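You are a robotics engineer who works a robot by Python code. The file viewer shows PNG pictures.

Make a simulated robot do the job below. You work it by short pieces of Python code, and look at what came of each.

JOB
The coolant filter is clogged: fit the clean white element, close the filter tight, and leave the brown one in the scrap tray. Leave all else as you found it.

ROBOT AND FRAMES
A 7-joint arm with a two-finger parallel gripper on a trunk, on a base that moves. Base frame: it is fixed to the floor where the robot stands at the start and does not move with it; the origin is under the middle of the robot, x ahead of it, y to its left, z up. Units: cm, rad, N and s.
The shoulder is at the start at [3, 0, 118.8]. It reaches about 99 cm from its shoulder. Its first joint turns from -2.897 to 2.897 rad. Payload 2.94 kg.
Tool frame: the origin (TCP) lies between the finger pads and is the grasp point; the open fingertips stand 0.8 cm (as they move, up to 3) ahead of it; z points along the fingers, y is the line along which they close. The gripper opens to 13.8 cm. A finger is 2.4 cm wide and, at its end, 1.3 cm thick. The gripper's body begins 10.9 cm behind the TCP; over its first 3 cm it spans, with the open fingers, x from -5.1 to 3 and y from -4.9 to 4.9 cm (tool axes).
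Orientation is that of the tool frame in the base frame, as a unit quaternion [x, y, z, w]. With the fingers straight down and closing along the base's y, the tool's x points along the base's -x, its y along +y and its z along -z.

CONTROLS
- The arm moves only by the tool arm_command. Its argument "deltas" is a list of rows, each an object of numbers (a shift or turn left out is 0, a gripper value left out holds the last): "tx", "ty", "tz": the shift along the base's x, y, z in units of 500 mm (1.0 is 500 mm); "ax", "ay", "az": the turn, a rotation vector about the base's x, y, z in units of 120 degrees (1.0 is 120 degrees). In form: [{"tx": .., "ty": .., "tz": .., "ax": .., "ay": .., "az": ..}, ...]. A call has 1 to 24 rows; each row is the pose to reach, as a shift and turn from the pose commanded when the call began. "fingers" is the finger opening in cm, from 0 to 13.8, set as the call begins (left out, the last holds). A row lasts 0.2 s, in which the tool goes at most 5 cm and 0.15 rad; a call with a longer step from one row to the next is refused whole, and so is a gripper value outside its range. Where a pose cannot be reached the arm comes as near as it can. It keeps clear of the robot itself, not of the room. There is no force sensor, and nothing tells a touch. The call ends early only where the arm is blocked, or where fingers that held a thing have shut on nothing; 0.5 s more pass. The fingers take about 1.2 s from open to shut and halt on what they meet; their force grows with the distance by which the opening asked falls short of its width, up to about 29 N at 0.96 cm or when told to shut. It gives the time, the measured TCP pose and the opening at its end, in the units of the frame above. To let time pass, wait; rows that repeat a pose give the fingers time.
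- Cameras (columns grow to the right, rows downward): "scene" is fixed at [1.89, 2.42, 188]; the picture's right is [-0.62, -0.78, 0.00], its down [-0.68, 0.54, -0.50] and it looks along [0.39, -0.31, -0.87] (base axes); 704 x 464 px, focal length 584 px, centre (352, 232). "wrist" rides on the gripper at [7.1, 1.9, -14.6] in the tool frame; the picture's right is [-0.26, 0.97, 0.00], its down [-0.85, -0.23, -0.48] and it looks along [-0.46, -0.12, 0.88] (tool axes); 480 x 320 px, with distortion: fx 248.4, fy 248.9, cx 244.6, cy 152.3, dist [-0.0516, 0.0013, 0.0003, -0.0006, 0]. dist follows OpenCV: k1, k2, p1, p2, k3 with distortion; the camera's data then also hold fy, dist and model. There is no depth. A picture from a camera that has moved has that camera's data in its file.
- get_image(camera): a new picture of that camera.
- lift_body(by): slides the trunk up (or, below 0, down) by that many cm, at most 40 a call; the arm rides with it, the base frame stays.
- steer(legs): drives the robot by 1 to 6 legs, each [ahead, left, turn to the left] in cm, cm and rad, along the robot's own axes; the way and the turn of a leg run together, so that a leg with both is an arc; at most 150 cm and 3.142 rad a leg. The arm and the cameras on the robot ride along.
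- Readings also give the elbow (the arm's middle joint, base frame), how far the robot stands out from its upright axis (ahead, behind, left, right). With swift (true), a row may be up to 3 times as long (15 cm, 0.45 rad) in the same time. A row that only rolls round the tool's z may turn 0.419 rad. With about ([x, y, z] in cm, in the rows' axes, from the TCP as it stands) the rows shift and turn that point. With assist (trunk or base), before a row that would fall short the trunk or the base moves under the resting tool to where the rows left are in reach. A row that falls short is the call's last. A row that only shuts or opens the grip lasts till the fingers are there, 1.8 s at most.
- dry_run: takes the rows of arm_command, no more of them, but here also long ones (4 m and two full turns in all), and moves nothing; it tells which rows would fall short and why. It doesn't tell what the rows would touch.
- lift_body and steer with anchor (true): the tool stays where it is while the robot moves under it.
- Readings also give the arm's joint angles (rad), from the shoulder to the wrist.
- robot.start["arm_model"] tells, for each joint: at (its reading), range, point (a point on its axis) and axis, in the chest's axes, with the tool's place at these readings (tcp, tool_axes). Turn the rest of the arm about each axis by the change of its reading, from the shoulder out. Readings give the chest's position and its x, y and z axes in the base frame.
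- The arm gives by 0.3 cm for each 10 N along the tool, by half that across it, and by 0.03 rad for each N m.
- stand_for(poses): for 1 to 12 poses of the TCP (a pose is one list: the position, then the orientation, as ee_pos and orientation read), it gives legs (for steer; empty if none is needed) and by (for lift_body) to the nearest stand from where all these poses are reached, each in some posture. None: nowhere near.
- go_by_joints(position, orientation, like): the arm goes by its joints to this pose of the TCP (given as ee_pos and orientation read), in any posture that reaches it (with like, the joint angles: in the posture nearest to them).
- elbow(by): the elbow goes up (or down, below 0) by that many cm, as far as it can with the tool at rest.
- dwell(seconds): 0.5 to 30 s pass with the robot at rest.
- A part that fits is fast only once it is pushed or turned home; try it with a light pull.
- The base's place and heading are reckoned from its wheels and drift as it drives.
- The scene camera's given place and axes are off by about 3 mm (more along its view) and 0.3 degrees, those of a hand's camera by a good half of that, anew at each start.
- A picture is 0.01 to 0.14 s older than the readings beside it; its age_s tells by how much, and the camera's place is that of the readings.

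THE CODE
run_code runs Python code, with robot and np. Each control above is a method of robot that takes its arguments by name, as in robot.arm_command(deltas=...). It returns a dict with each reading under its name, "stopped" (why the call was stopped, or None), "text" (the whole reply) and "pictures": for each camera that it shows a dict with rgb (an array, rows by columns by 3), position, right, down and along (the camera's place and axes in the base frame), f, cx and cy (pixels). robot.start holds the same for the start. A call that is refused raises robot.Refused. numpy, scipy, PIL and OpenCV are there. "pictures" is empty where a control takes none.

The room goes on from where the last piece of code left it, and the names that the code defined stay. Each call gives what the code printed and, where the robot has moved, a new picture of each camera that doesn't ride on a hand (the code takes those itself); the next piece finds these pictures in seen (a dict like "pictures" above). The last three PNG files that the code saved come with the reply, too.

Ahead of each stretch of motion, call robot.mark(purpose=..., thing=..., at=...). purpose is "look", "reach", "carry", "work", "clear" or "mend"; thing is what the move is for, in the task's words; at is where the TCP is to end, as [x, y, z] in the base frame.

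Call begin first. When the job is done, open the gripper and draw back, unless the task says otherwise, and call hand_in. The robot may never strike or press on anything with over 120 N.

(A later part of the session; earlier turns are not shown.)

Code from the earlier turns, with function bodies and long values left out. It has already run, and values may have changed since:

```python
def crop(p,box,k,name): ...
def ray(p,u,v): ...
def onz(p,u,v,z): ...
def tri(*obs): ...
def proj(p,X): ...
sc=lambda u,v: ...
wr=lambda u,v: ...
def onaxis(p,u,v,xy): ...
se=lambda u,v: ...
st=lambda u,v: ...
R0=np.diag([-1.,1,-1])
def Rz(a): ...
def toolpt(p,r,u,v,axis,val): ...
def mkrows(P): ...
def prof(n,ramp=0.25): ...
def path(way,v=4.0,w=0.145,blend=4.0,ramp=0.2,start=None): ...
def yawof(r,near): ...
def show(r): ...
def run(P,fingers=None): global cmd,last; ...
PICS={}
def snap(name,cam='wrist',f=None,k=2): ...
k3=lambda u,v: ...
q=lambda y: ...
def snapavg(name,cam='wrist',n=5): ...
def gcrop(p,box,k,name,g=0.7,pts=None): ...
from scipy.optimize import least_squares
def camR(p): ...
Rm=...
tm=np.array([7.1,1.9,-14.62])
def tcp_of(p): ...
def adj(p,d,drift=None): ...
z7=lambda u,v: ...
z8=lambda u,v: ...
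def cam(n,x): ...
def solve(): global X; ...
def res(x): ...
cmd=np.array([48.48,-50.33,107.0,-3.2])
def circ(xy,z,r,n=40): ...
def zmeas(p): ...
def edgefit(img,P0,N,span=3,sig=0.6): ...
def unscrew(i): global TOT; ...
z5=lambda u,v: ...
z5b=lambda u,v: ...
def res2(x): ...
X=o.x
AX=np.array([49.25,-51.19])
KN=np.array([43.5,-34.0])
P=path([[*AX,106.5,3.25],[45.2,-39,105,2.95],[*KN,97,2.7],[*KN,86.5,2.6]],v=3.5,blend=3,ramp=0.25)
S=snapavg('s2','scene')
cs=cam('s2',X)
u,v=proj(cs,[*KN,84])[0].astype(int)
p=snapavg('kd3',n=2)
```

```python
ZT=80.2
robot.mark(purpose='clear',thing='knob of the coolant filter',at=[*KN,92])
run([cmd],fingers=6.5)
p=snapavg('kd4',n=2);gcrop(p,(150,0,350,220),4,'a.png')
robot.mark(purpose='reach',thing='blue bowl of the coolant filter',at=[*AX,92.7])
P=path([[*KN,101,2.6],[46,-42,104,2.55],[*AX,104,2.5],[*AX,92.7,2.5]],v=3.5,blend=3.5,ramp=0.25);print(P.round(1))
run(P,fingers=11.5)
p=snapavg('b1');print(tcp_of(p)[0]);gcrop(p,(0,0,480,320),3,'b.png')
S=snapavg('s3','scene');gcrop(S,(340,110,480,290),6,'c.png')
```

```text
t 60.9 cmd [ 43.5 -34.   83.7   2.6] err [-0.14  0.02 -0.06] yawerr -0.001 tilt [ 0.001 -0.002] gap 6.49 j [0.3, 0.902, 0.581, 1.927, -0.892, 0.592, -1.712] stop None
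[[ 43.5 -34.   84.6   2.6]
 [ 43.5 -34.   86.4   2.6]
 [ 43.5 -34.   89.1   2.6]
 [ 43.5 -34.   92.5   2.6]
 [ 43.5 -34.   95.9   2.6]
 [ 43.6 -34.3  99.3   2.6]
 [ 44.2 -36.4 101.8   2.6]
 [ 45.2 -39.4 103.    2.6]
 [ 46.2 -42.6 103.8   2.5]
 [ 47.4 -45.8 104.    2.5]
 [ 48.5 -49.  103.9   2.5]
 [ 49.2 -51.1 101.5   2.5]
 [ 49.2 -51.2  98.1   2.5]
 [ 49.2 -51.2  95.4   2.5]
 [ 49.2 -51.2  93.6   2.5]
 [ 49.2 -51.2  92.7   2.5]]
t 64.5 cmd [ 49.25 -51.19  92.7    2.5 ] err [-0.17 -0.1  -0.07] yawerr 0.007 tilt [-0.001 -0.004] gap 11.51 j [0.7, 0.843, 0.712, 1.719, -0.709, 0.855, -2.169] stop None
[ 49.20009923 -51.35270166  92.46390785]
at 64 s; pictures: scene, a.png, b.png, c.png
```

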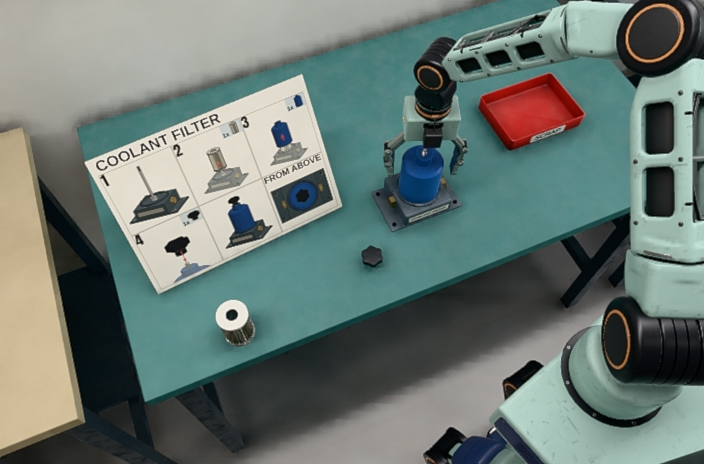

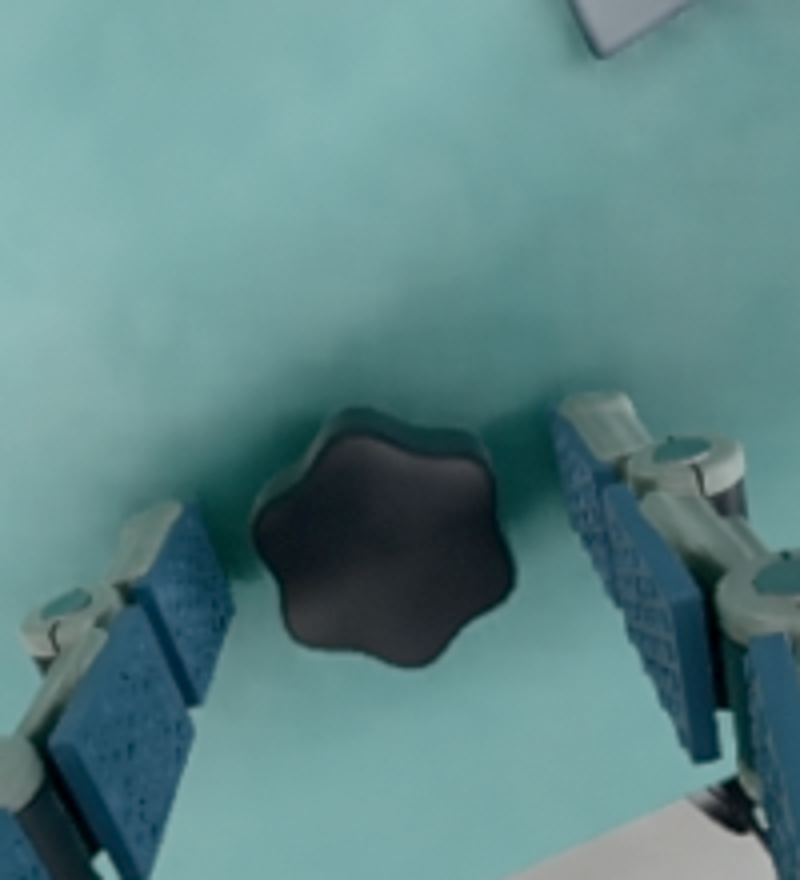

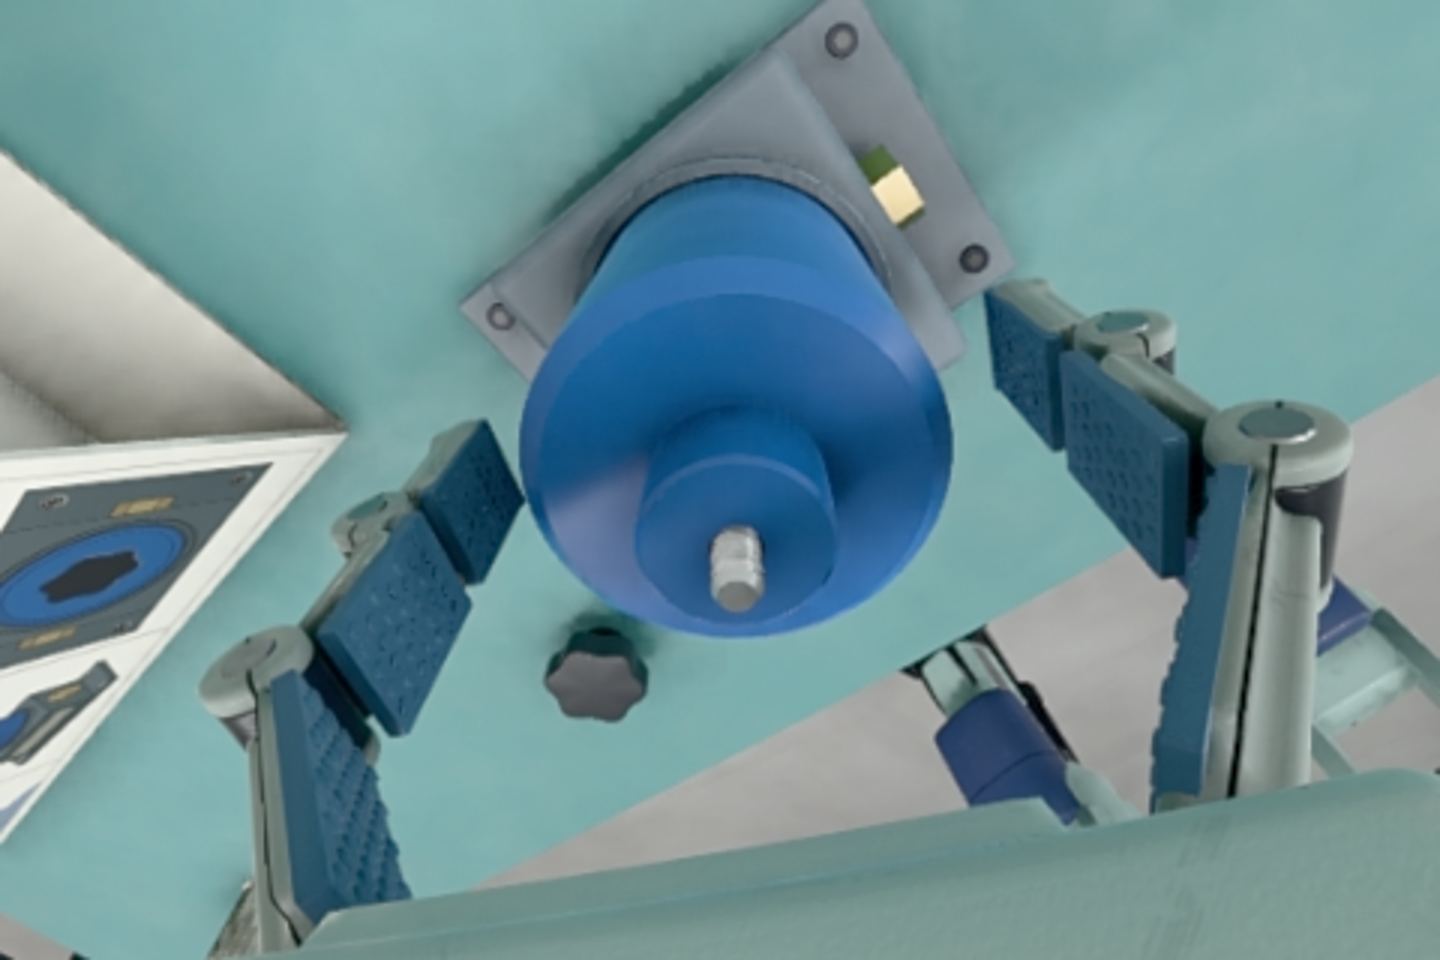

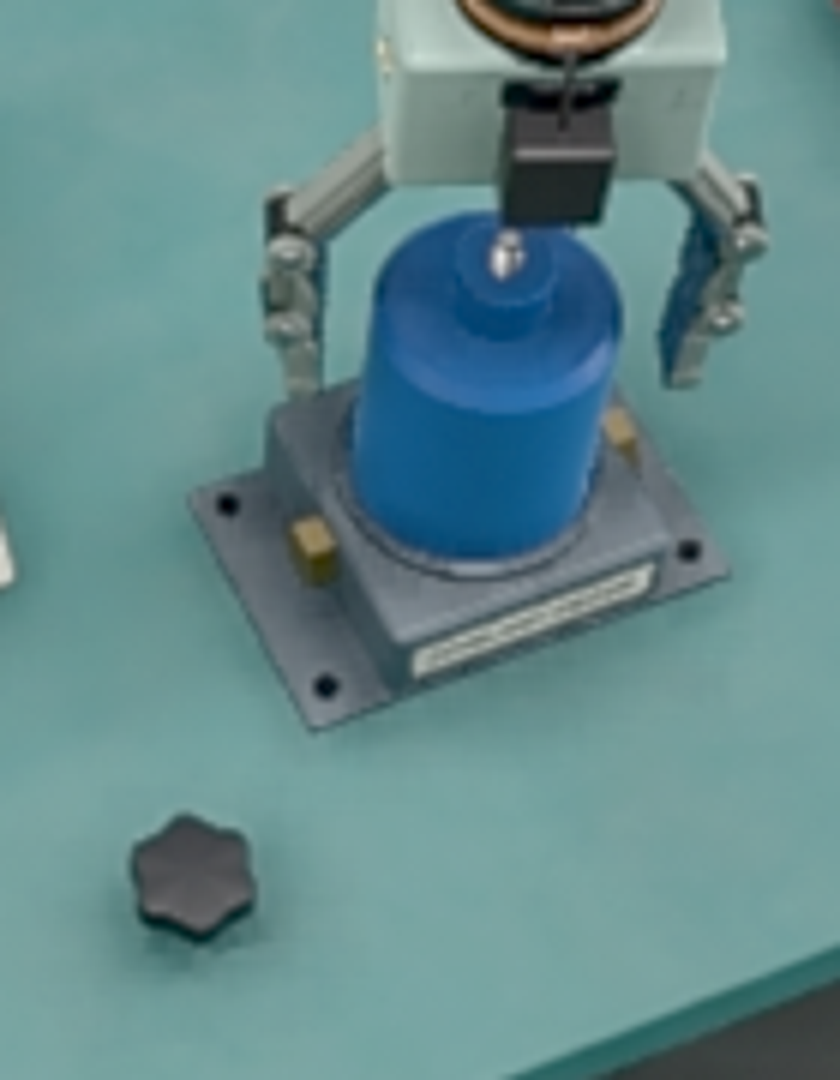

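```python
TC=adj(dict(PICS['b1'],position=tm,right=Rm[:,0],down=Rm[:,1],along=Rm[:,2]),X[:6])  # wrist camera in the tool frame
def fitcirc(img,c,xy,z,r,ang=None,fix=(),span=3,it=3,thr=0.15,n=72):
    a=np.linspace(0,2*np.pi,n,endpoint=False) if ang is None else np.radians(np.concatenate([np.arange(l,h,360/n) for l,h in ang]))
    q=np.array([xy[0],xy[1],z,r],float); free=[i for i in range(4) if i not in fix]
    f=lambda q,a:proj(c,np.stack([q[0]+q[3]*np.cos(a),q[1]+q[3]*np.sin(a),np.full(len(a),q[2])],1))
    for k in range(it):
        P0=f(q,a);T=f(q,a+1e-3)-P0;T/=np.linalg.norm(T,axis=1)[:,None];N=T[:,::-1]*[1,-1]
        E,st_=edgefit(img,P0,N,span=span if k==0 else 2);ok=st_>thr
        def rr(v):
            qq=q.copy();qq[free]=v;return ((f(qq,a)-E)*N).sum(1)[ok]
        o=least_squares(rr,q[free],loss='soft_l1',f_scale=.3);q[free]=o.x
    return q.round(3),round(float(np.median(abs(o.fun))),2),int(ok.sum()),E[ok]
p=PICS['b1']
print('axis px',proj(TC,[[0,0,z] for z in (-6,-5,-4,-2,0,1,8)]).round(1))
print('stud top',onaxis(TC,737/3,594/3,[0,0]),'neck top',onaxis(TC,736/3,547/3,[0,0]))
f1=fitcirc(p['rgb'],TC,[0,0],-1.5,4.2,span=5);print(f1[:3])
f2=fitcirc(p['rgb'],TC,[0,0],-3.9,1.5,span=4,thr=.1);print(f2[:3])
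f3=fitcirc(p['rgb'],TC,[0,0],-2.1,3.6,span=4,thr=.1);print(f3[:3])
gcrop(p,(160,70,330,225),6,'a.png',pts=np.vstack([f1[3],f2[3],f3[3]]))
for n in ['k3','k4','k5','k6','k7','k8','k9','k10','k11','k12','u41']:
    z0=zmeas(PICS[n])-94.1; print(n,round(zmeas(PICS[n]),2),fitcirc(PICS[n]['rgb'],TC,[0,0],z0,4.2,ang=[(-85,85)],fix=(3,))[:3])
print(onaxis(cam('s3',X),340+511/6,110+236/6,AX))
```

```text
axis px [[246.8 201.8]
 [246.7 188.1]
 [246.5 176.3]
 [246.3 157. ]
 [246.2 141.8]
 [246.1 135.4]
 [245.8 104.2]]
stud top [ 0.01 -0.05 -5.74] neck top [ 0.02 -0.06 -4.53]
(array([-102.584,  -27.499,  183.439,   66.141]), 0.12, 67)
(array([-16.955,  -4.398,  22.413,   4.849]), 0.61, 49)
(array([-45.507, -11.528,  78.976,  27.047]), 0.49, 44)
k3 100.58 (array([-0.029, -0.077,  6.172,  4.2  ]), 0.15, 32)
k4 100.67 (array([-0.058,  0.005,  6.222,  4.2  ]), 0.12, 31)
k5 100.68 (array([-0.039,  0.015,  6.144,  4.2  ]), 0.09, 30)
k6 100.69 (array([-0.06 ,  0.013,  6.269,  4.2  ]), 0.07, 31)
k7 100.73 (array([-0.057,  0.009,  6.276,  4.2  ]), 0.09, 32)
k8 100.73 (array([-0.042,  0.023,  6.271,  4.2  ]), 0.19, 32)
k9 100.88 (array([ 0.002, -0.009,  6.295,  4.2  ]), 0.1, 31)
k10 100.9 (array([-0.012, -0.   ,  6.348,  4.2  ]), 0.17, 32)
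k11 100.96 (array([0.052, 0.   , 6.417, 4.2  ]), 0.13, 30)
k12 101.01 (array([0.042, 0.001, 6.555, 4.2  ]), 0.12, 31)
u41 101.44 (array([ 0.005, -0.036,  6.964,  4.2  ]), 0.09, 32)
[ 49.24 -51.2   98.27]
at 64 s; pictures: a.png
```

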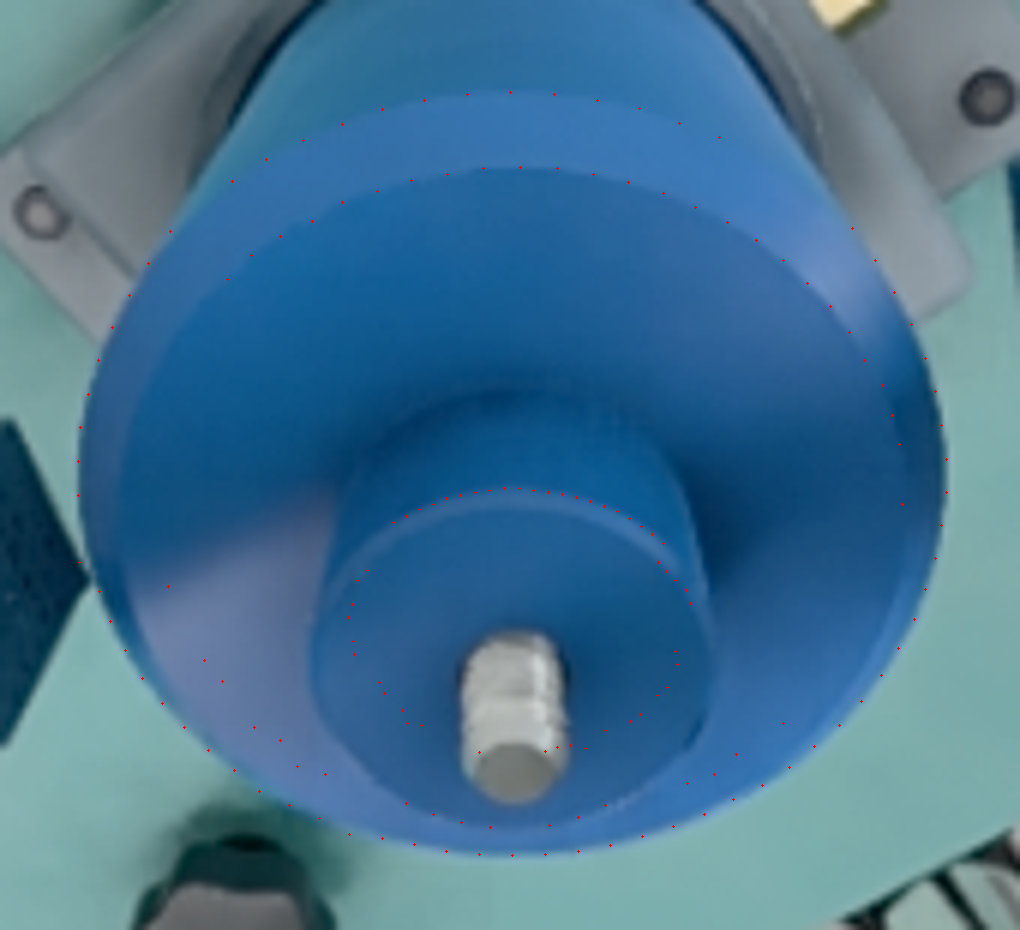

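```python
f=fitcirc(PICS['b1']['rgb'],TC,[0,0],-1.8,4.2,span=5,fix=(3,));print(f[:3])
def t2b(v,yaw=None): return Rz(cmd[3] if yaw is None else yaw)@R0@np.array([v[0],v[1],0.])
d=t2b(f[0]);print(d)
tgt=cmd.copy()
if np.linalg.norm(d)<0.35: tgt[:2]+=d[:2]
run([tgt]*4,fingers=6.8)
p=snapavg('b2');print(tcp_of(p)[0]);gcrop(p,(120,20,380,240),4,'a.png')
f=fitcirc(p['rgb'],TC,[0,0],-1.8,4.2,span=4,fix=(3,));print(f[:3])
```

```text
(array([-0.036, -0.072, -2.008,  4.2  ]), 0.12, 67)
[0.01424882 0.07922734 0.        ]
t 65.8 cmd [ 49.264 -51.111  92.7     2.5  ] err [-0.02 -0.07 -0.05] yawerr 0.007 tilt [ 0.    -0.006] gap 8.35 j [0.698, 0.843, 0.714, 1.717, -0.707, 0.857, -2.169] stop None
[ 49.17129054 -51.24633715  92.63921719]
(array([-0.024,  0.012, -1.947,  4.2  ]), 0.16, 63)
at 66 s; pictures: scene, a.png
```

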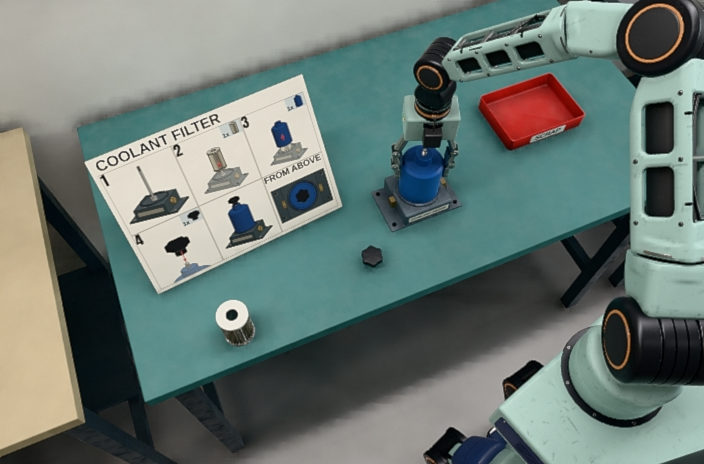

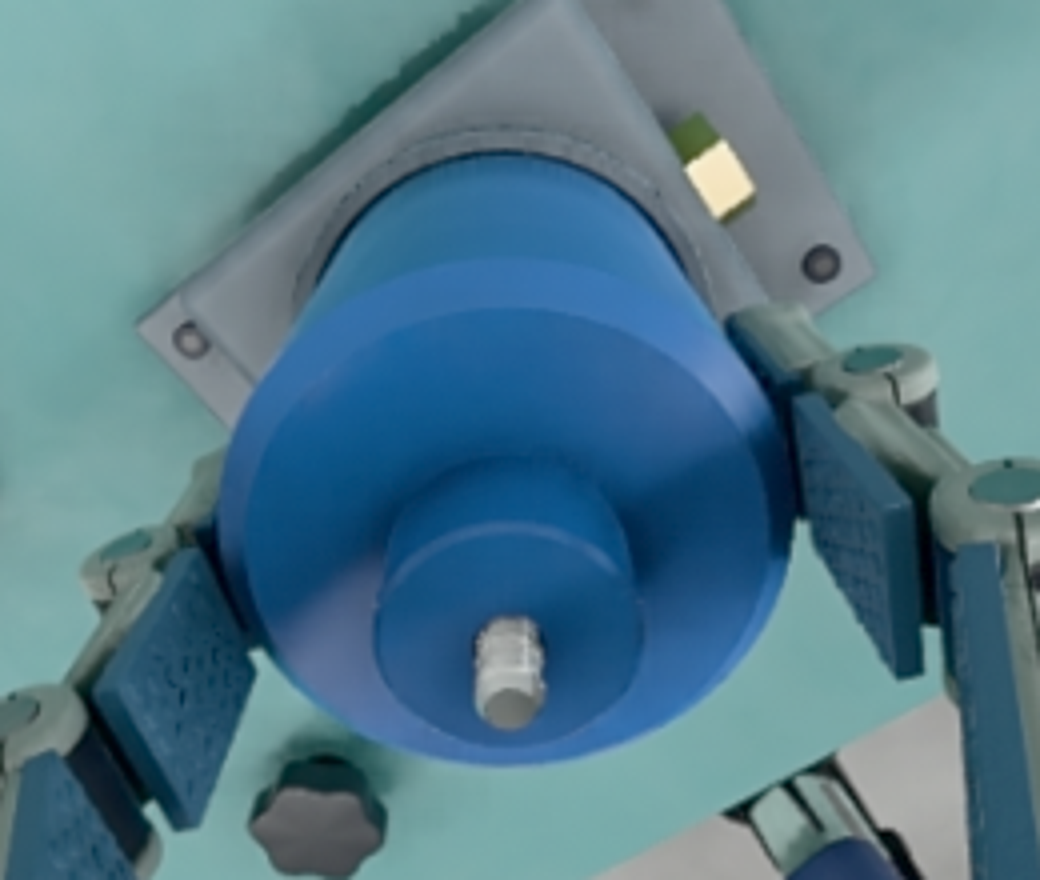

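```python
BG=cmd.copy(); BW=np.array([37.0,-66.0])
robot.mark(purpose='carry',thing='blue bowl of the coolant filter (set aside)',at=[*BW,88.3])
zs=92.7+np.array([.3,.9,1.8,3.2,5.2,7.7,10.2,12.7,14.9,16.3,17])
run([[*BG[:2],z,2.5] for z in zs])
p=snapavg('b3');print(tcp_of(p)[0]);gcrop(p,(120,0,380,240),4,'a.png')
f=fitcirc(p['rgb'],TC,[0,0],-1.8,4.2,span=4,fix=(3,));print(f[:3])
S=snapavg('s4','scene');cs=cam('s4',X);gcrop(S,(370,70,480,235),7,'c.png',pts=np.vstack([proj(cs,circ(AX,z,r)) for z,r in [(84.8+17,4.2),(94.5+17,4.2)]]))
```

```text
t 68.5 cmd [ 49.264 -51.111 109.7     2.5  ] err [0.07 0.06 0.1 ] yawerr 0.007 tilt [-0.001 -0.004] gap 8.35 j [0.796, 0.6, 0.878, 1.587, -0.492, 1.189, -2.318] stop None
[ 49.34455758 -51.04471673 109.57689488]
(array([-0.001,  0.02 , -1.958,  4.2  ]), 0.12, 64)
at 68 s; pictures: scene, a.png, c.png
```

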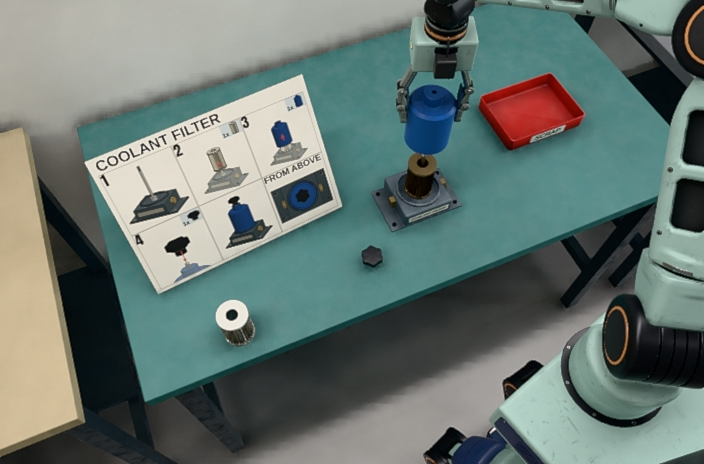

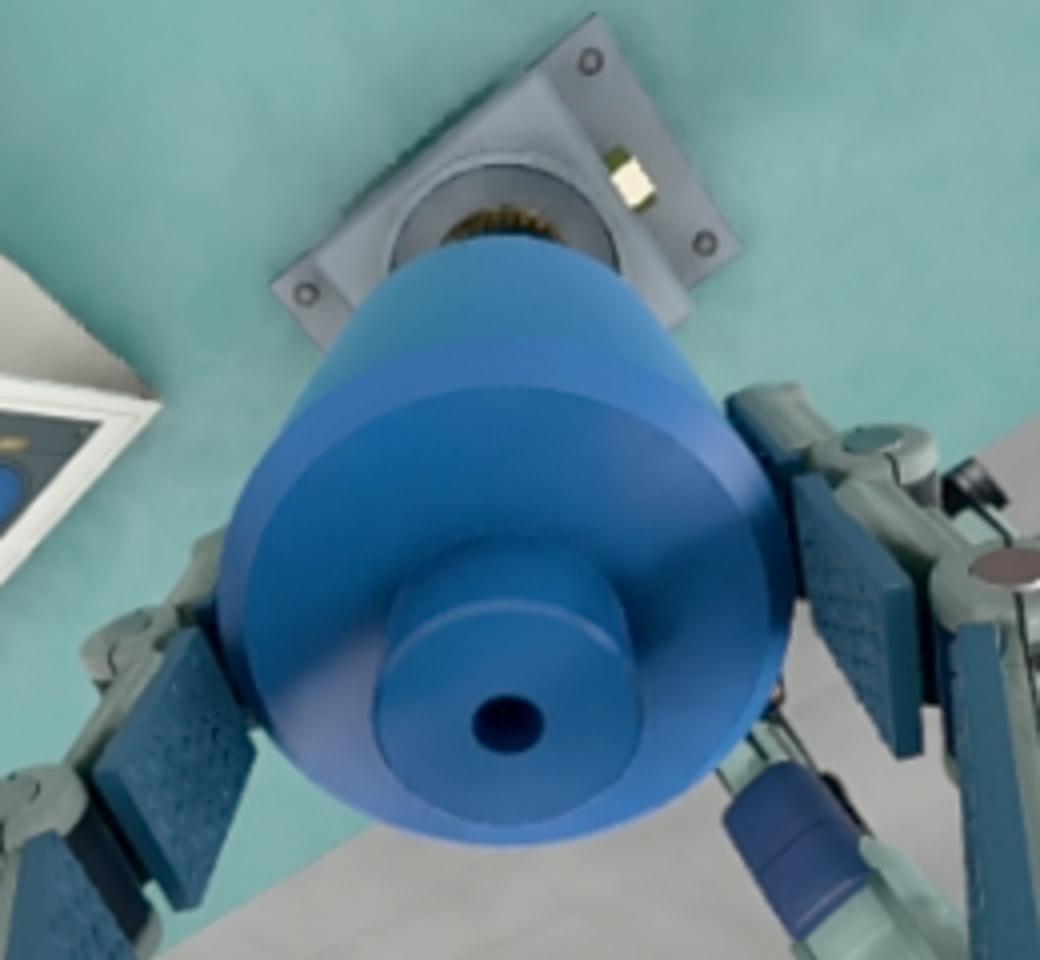

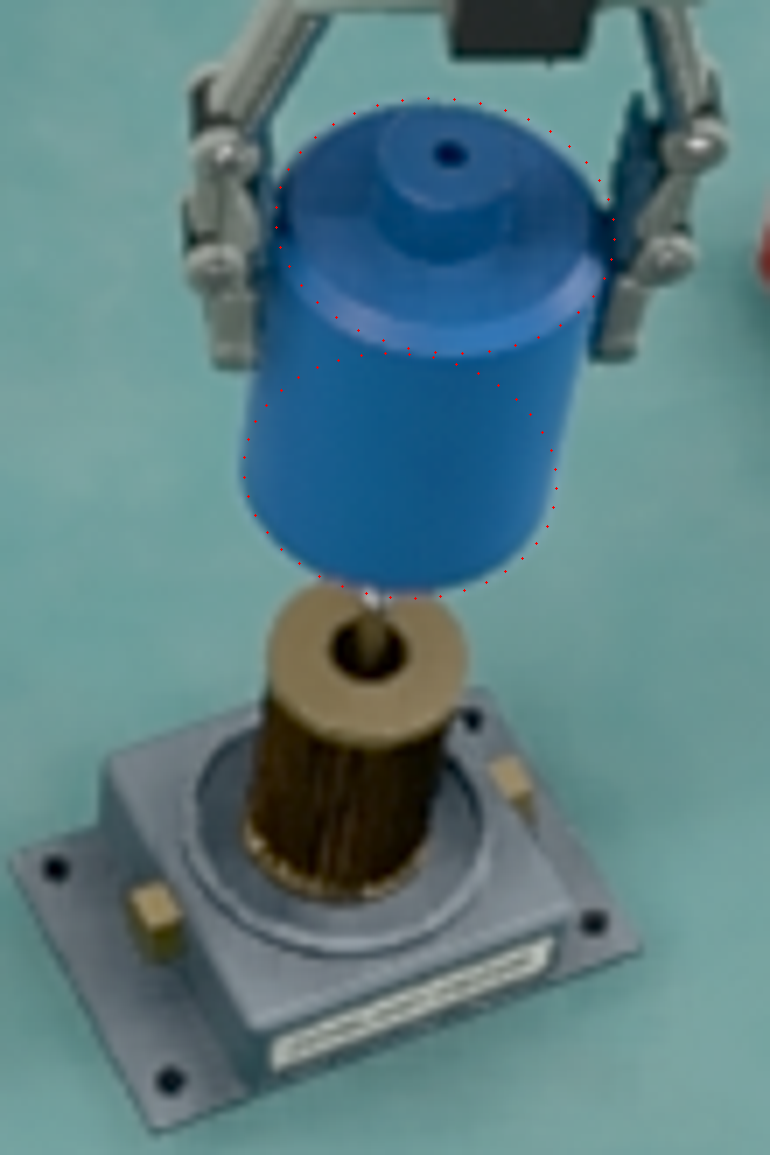

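```python
P=path([[41,-61,109.5,2.4],[*BW,103,2.3],[*BW,90.5,2.25]],v=3.5,blend=4,ramp=0.2)
P=np.vstack([P,[[*BW,z,2.25] for z in (89.4,88.7,88.25,87.95)]]);print(P.round(1))
run(P)
p=snapavg('b4',n=2);print(tcp_of(p)[0],zmeas(p));gcrop(p,(0,0,480,320),2,'a.png')
```

```text
[[ 48.5 -52.  109.7   2.5]
 [ 46.9 -54.  109.6   2.5]
 [ 44.8 -56.5 109.6   2.4]
 [ 42.7 -59.  109.4   2.4]
 [ 40.7 -61.4 108.4   2.4]
 [ 39.1 -63.4 106.4   2.4]
 [ 37.8 -65.  103.9   2.3]
 [ 37.1 -65.9 100.8   2.3]
 [ 37.  -66.   97.5   2.3]
 [ 37.  -66.   94.2   2.3]
 [ 37.  -66.   91.7   2.3]
 [ 37.  -66.   90.5   2.2]
 [ 37.  -66.   89.4   2.2]
 [ 37.  -66.   88.7   2.2]
 [ 37.  -66.   88.2   2.2]
 [ 37.  -66.   88.    2.2]]
t 72.1 cmd [ 37.   -66.    87.95   2.25] err [-0.04 -0.07  0.07] yawerr 0.005 tilt [-0.003 -0.001] gap 8.35 j [1.025, 0.784, 0.571, 1.943, -0.712, 0.628, -2.238] stop None
[ 36.98237263 -65.98027285  88.13087947] 88.07543973467327
at 72 s; pictures: scene, a.png
```

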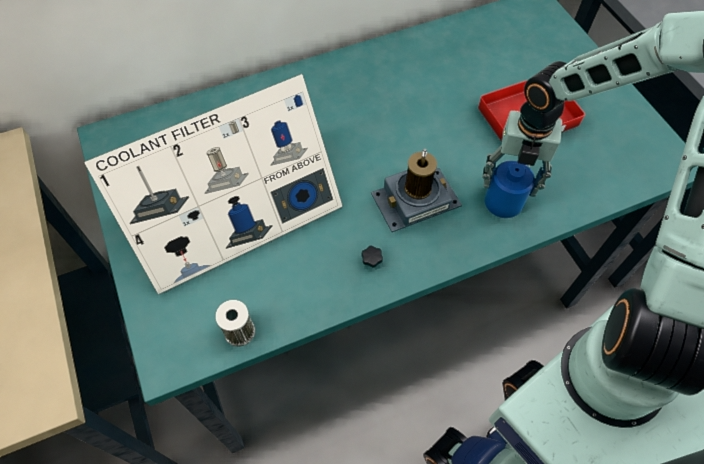

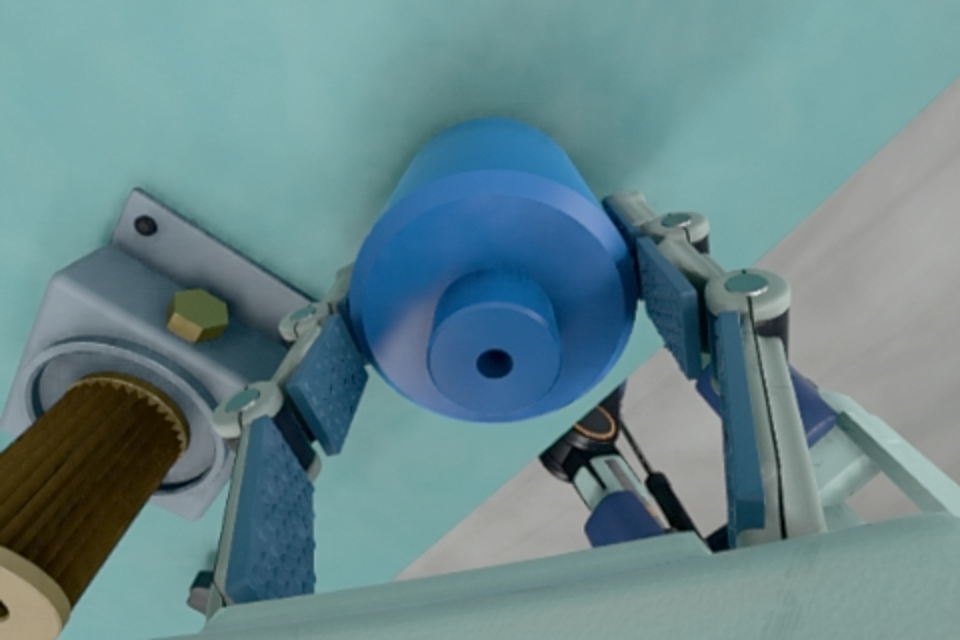

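```python
S=snapavg('s5','scene');cs=cam('s5',X)
print('brown top',onaxis(cs,370+369/7,70+651/7,AX))
print(fitcirc(S['rgb'],cs,AX,93.4,2.9,fix=(0,))[:3])
print('brown bottom',fitcirc(S['rgb'],cs,AX,84.9,2.95,fix=(0,1,3),ang=[(70,200)])[:3])
for z in (88.4,88.7,89): print(fitcirc(S['rgb'],cs,onz(cs,232,315,z),z,2.95,fix=(2,))[:3])
f=fitcirc(S['rgb'],cs,onz(cs,232,315,88.7),80.3,2.98,fix=(2,3),ang=[(100,250)],span=2);print(f[:3])
print([onz(cs,*st(*a)[1:],80.2).round(1) for a in [(95,335),(312,632),(800,460)]])
print([onz(cs,*st(*a)[1:],84).round(1) for a in [(110,255),(330,568),(842,380),(597,88)]])
gcrop(S,(385,135,465,215),11,'a.png')
```

```text
brown top [ 49.24 -51.2   93.88]
(array([ 49.25 , -51.167,  93.729,   2.928]), 0.14, 71)
brown bottom (array([ 49.25 , -51.19 ,  84.978,   2.95 ]), 0.08, 19)
(array([47.424, -4.224, 88.4  ,  2.971]), 0.11, 72)
(array([47.289, -4.201, 88.7  ,  2.962]), 0.11, 72)
(array([47.154, -4.178, 89.   ,  2.953]), 0.11, 72)
(array([47.67, -3.99, 80.3 ,  2.98]), 0.46, 24)
[array([ 60.2, -80.9,  80.2]), array([ 46.4, -77.5,  80.2]), array([ 41.4, -96. ,  80.2])]
[array([ 60.4, -80.8,  84. ]), array([ 46.3, -77. ,  84. ]), array([ 41.5, -96.3,  84. ]), array([ 55.6, -99.8,  84. ])]
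at 72 s; pictures: a.png
```

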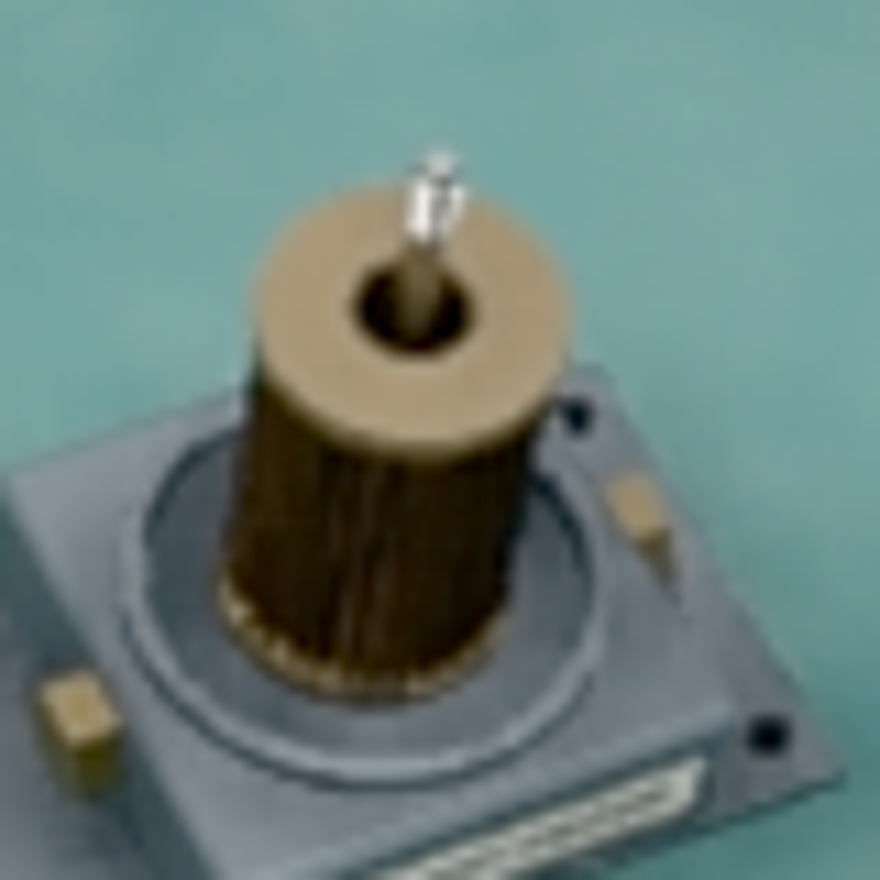

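```python
BWc=cmd.copy()
robot.mark(purpose='clear',thing='blue bowl of the coolant filter',at=[*BW,98])
run([cmd],fingers=10.3)
p=snapavg('b5',n=3);print(fitcirc(p['rgb'],TC,[0,0],-2,4.2,span=4,fix=(3,))[:3])
A=np.array([49.28,-51.13])
robot.mark(purpose='reach',thing='brown element',at=[*A,92.7])
P=path([[*BW,101,2.25],[*A,105,2.5],[*A,92.7,2.5]],v=3.5,blend=4.5,ramp=0.25);print(P.round(1))
run(P)
p=snapavg('e1');print(tcp_of(p)[0]);gcrop(p,(120,0,380,240),4,'a.png')
print(fitcirc(p['rgb'],TC,[0,0],-1.2,2.95,span=5,fix=(3,))[:3])
```

```text
t 72.9 cmd [ 37.   -66.    87.95   2.25] err [-0.04 -0.07 -0.17] yawerr 0.005 tilt [-0.003 -0.001] gap 10.35 j [1.021, 0.789, 0.567, 1.943, -0.716, 0.625, -2.234] stop None
(array([-0.041,  0.012, -2.151,  4.2  ]), 0.12, 70)
[[ 37.  -66.   88.9   2.2]
 [ 37.  -66.   90.8   2.2]
 [ 37.  -66.   93.5   2.2]
 [ 37.  -66.   96.9   2.3]
 [ 37.7 -65.2 100.1   2.3]
 [ 39.5 -63.  101.8   2.3]
 [ 41.6 -60.4 102.5   2.3]
 [ 43.7 -57.9 103.2   2.4]
 [ 45.8 -55.3 103.9   2.4]
 [ 47.9 -52.7 104.1   2.5]
 [ 49.2 -51.2 101.7   2.5]
 [ 49.3 -51.1  98.3   2.5]
 [ 49.3 -51.1  95.5   2.5]
 [ 49.3 -51.1  93.7   2.5]
 [ 49.3 -51.1  92.7   2.5]]
t 76.4 cmd [ 49.28 -51.13  92.7    2.5 ] err [-0.09 -0.09 -0.02] yawerr 0.001 tilt [-0.001 -0.002] gap 10.35 j [0.691, 0.836, 0.7, 1.721, -0.693, 0.85, -2.173] stop None
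[ 49.07945906 -51.15215953  92.56085753]
(array([ 0.125, -0.038, -1.303,  2.95 ]), 0.44, 69)
at 76 s; pictures: scene, a.png
```

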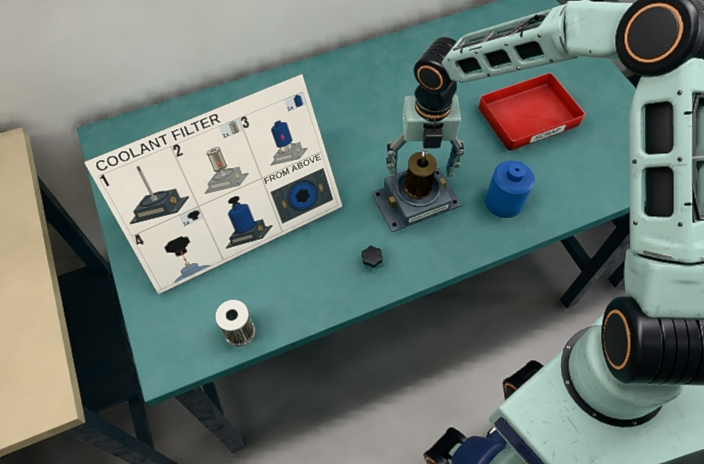

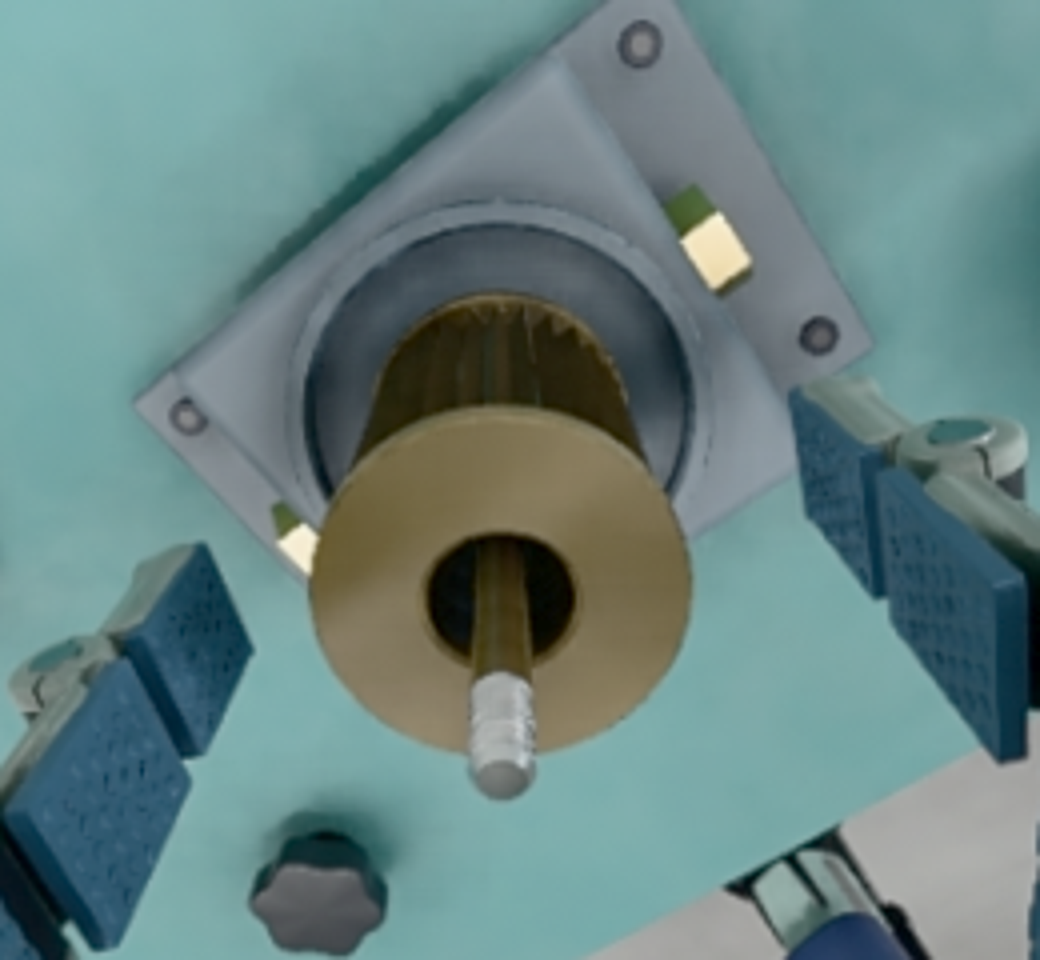

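```python
TR=np.array([49.8,-86.0])
print(robot.dry_run(deltas=mkrows([[*A,109,2.5],[49.5,-70,108,2.1],[*TR,100,1.9],[*TR,88.2,1.9]]))['text'])
run([cmd],fingers=4.5)
p=snapavg('e2');print(tcp_of(p)[0]);print(fitcirc(p['rgb'],TC,[0,0],-1.2,2.95,span=5,fix=(3,))[:3])
robot.mark(purpose='carry',thing='brown element to the scrap tray',at=[*TR,88.4])
run([[*A,z,2.5] for z in 92.7+np.array([.25,.7,1.4,2.3,3])])
p=snapavg('e3');print(tcp_of(p)[0]);print(fitcirc(p['rgb'],TC,[0,0],-1.2,2.95,span=5,fix=(3,))[:3]);gcrop(p,(120,0,380,240),4,'a.png')
```

```text
every row is in reach
t 77.3 cmd [ 49.28 -51.13  92.7    2.5 ] err [-0.07 -0.1  -0.05] yawerr 0.001 tilt [ 0.002 -0.001] gap 5.72 j [0.693, 0.836, 0.7, 1.721, -0.693, 0.848, -2.173] stop None
[ 49.09780017 -51.16051648  92.52925766]
(array([ 0.146,  0.028, -1.381,  2.95 ]), 0.34, 62)
t 78.8 cmd [ 49.28 -51.13  95.7    2.5 ] err [-0.24 -0.14 -0.15] yawerr 0.001 tilt [-0.001 -0.002] gap 5.72 j [0.714, 0.787, 0.735, 1.712, -0.651, 0.902, -2.201] stop None
[ 49.12739491 -51.16075994  95.56377764]
(array([ 0.169,  0.007, -1.419,  2.95 ]), 0.26, 63)
at 79 s; pictures: scene, a.png
```

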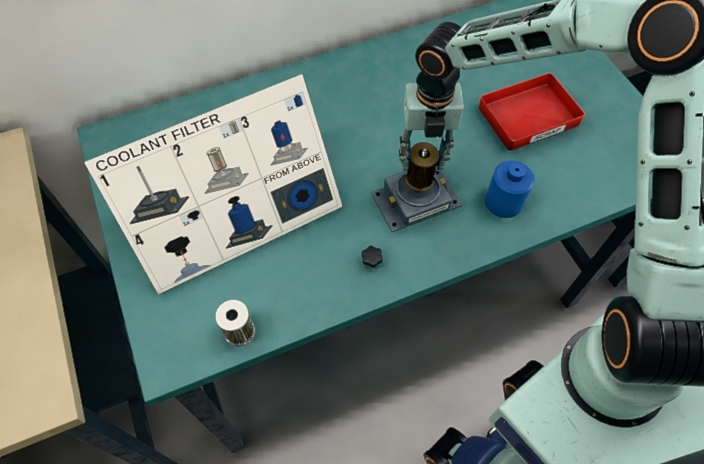

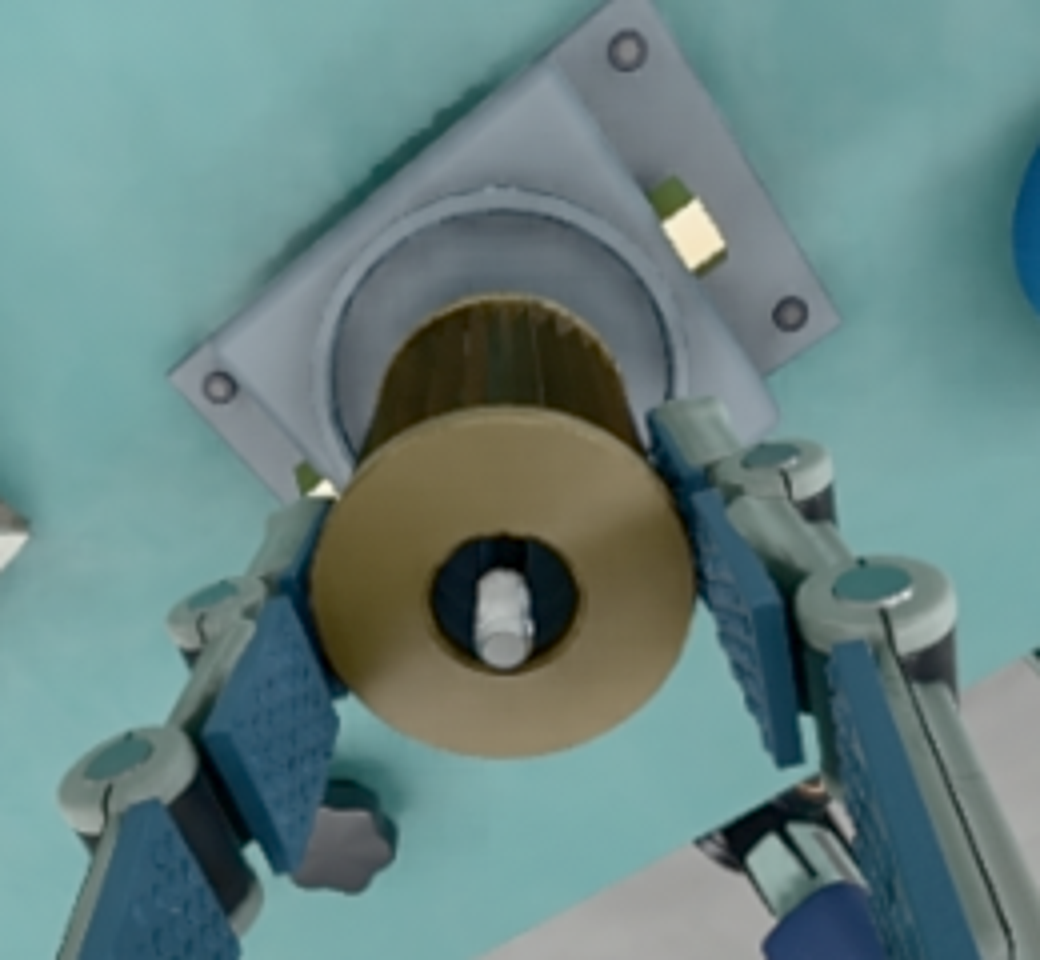

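```python
P=path([[*A,111,2.5],[49.5,-68,108.5,2.25],[*TR,99,2.0],[*TR,90.3,2.0]],v=4.2,blend=3,ramp=0.12)
P=np.vstack([P,[[*TR,z,2.0] for z in (89.2,88.6,88.3)]]);print(len(P),P.round(1)[:8])
run(P)
p=snapavg('e4',n=2);print(tcp_of(p)[0],zmeas(p));gcrop(p,(0,0,480,320),2,'a.png')
S=snapavg('s6','scene');gcrop(S,(370,135,470,235),9,'b.png')
```

```text
19 [[ 49.3 -51.1  97.4   2.5]
 [ 49.3 -51.1 101.1   2.5]
 [ 49.3 -51.1 105.2   2.5]
 [ 49.3 -51.3 109.2   2.5]
 [ 49.3 -54.7 110.5   2.4]
 [ 49.4 -58.7 109.9   2.4]
 [ 49.4 -62.7 109.3   2.3]
 [ 49.5 -66.7 108.6   2.3]]
t 82.9 cmd [ 49.8 -86.   88.3   2. ] err [ 0.02 -0.12  0.19] yawerr 0.003 tilt [ 0.001 -0.003] gap 5.72 j [0.934, 1.274, 0.579, 0.822, -0.607, 1.171, -2.484] stop None
[ 49.81725325 -86.11630543  88.33048424] 88.41024212203833
at 83 s; pictures: scene, a.png, b.png
```

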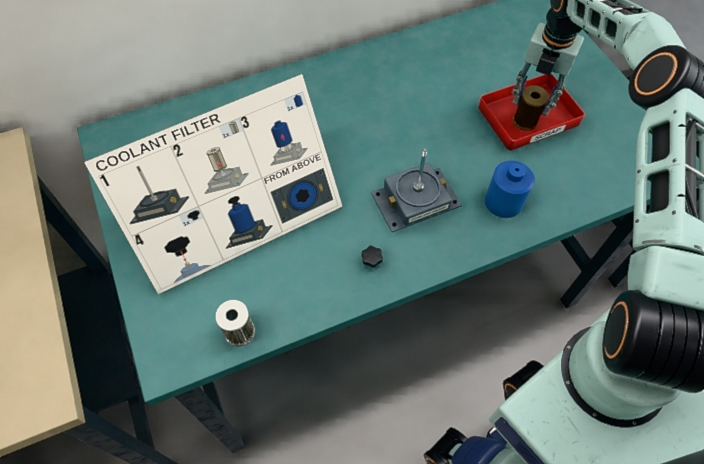

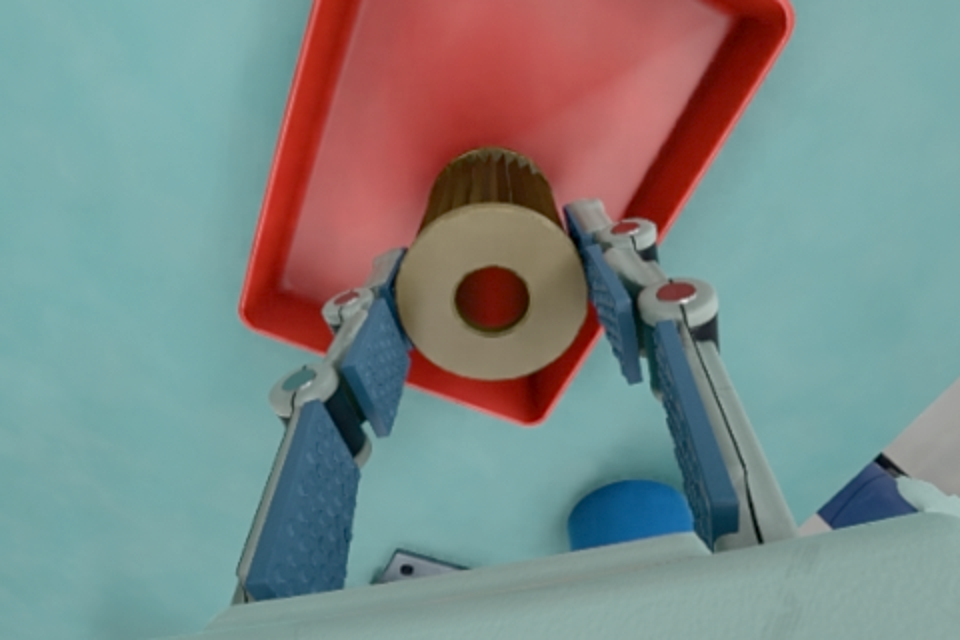

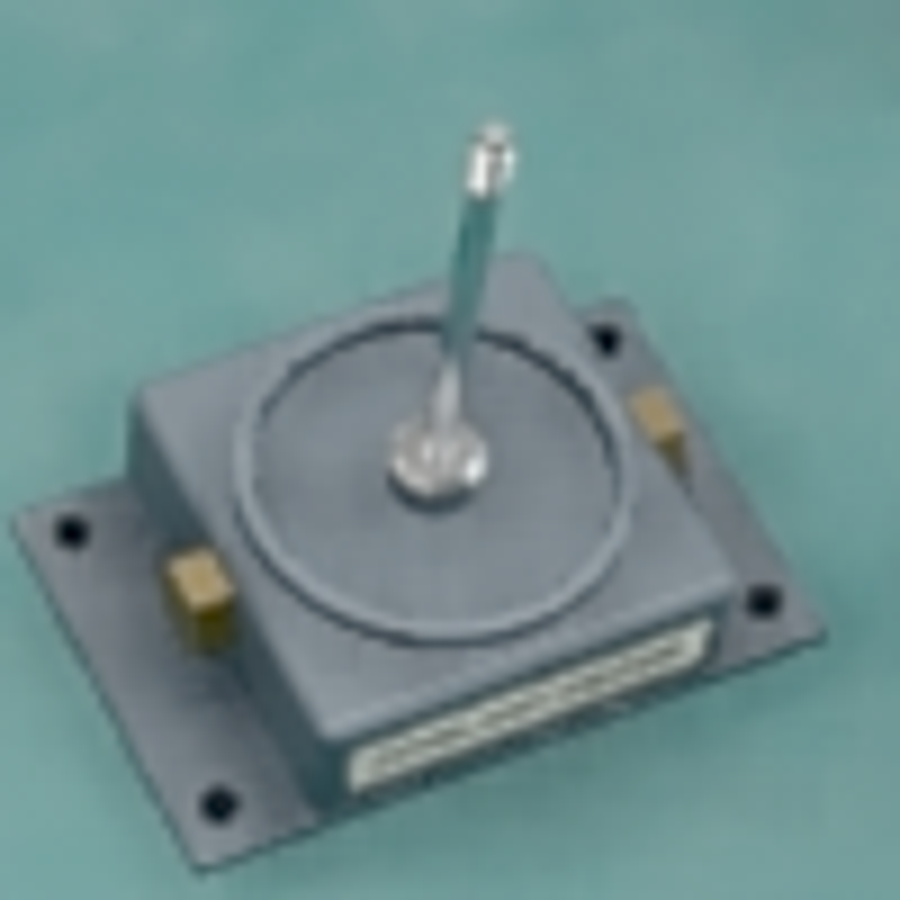

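```python
robot.mark(purpose='clear',thing='brown element',at=[*TR,97])
run([cmd],fingers=8.6)
EL=np.array([47.15,-4.15])
robot.mark(purpose='reach',thing='clean white element',at=[*EL,88.1])
P=path([[*TR,98,2.0],[47.5,-60,105,2.15],[46.5,-40,105,2.3],[*EL,99.5,2.5],[*EL,93.5,2.5]],v=4.9,blend=4,ramp=0.1);print(len(P))
run(P)
p=snapavg('w1');print(tcp_of(p)[0]);gcrop(p,(0,0,480,320),3,'a.png')
print(fitcirc(p['rgb'],TC,[0,0],4.2,2.95,span=8,fix=(3,))[:3])
```

```text
t 83.7 cmd [ 49.8 -86.   88.3   2. ] err [-0.1  -0.16 -0.07] yawerr 0.003 tilt [ 0.001 -0.003] gap 8.56 j [0.934, 1.278, 0.579, 0.824, -0.607, 1.168, -2.482] stop None
22
t 88.6 cmd [47.15 -4.15 93.5   2.5 ] err [-0.34  0.17 -0.02] yawerr -0.001 tilt [ 0.003 -0.003] gap 8.56 j [-0.264, 1.045, 0.721, 1.264, -0.709, 1.086, -1.436] stop None
[46.89801575 -4.17853223 93.3644912 ]
(array([0.229, 0.008, 4.101, 2.95 ]), 0.33, 72)
at 89 s; pictures: scene, a.png
```

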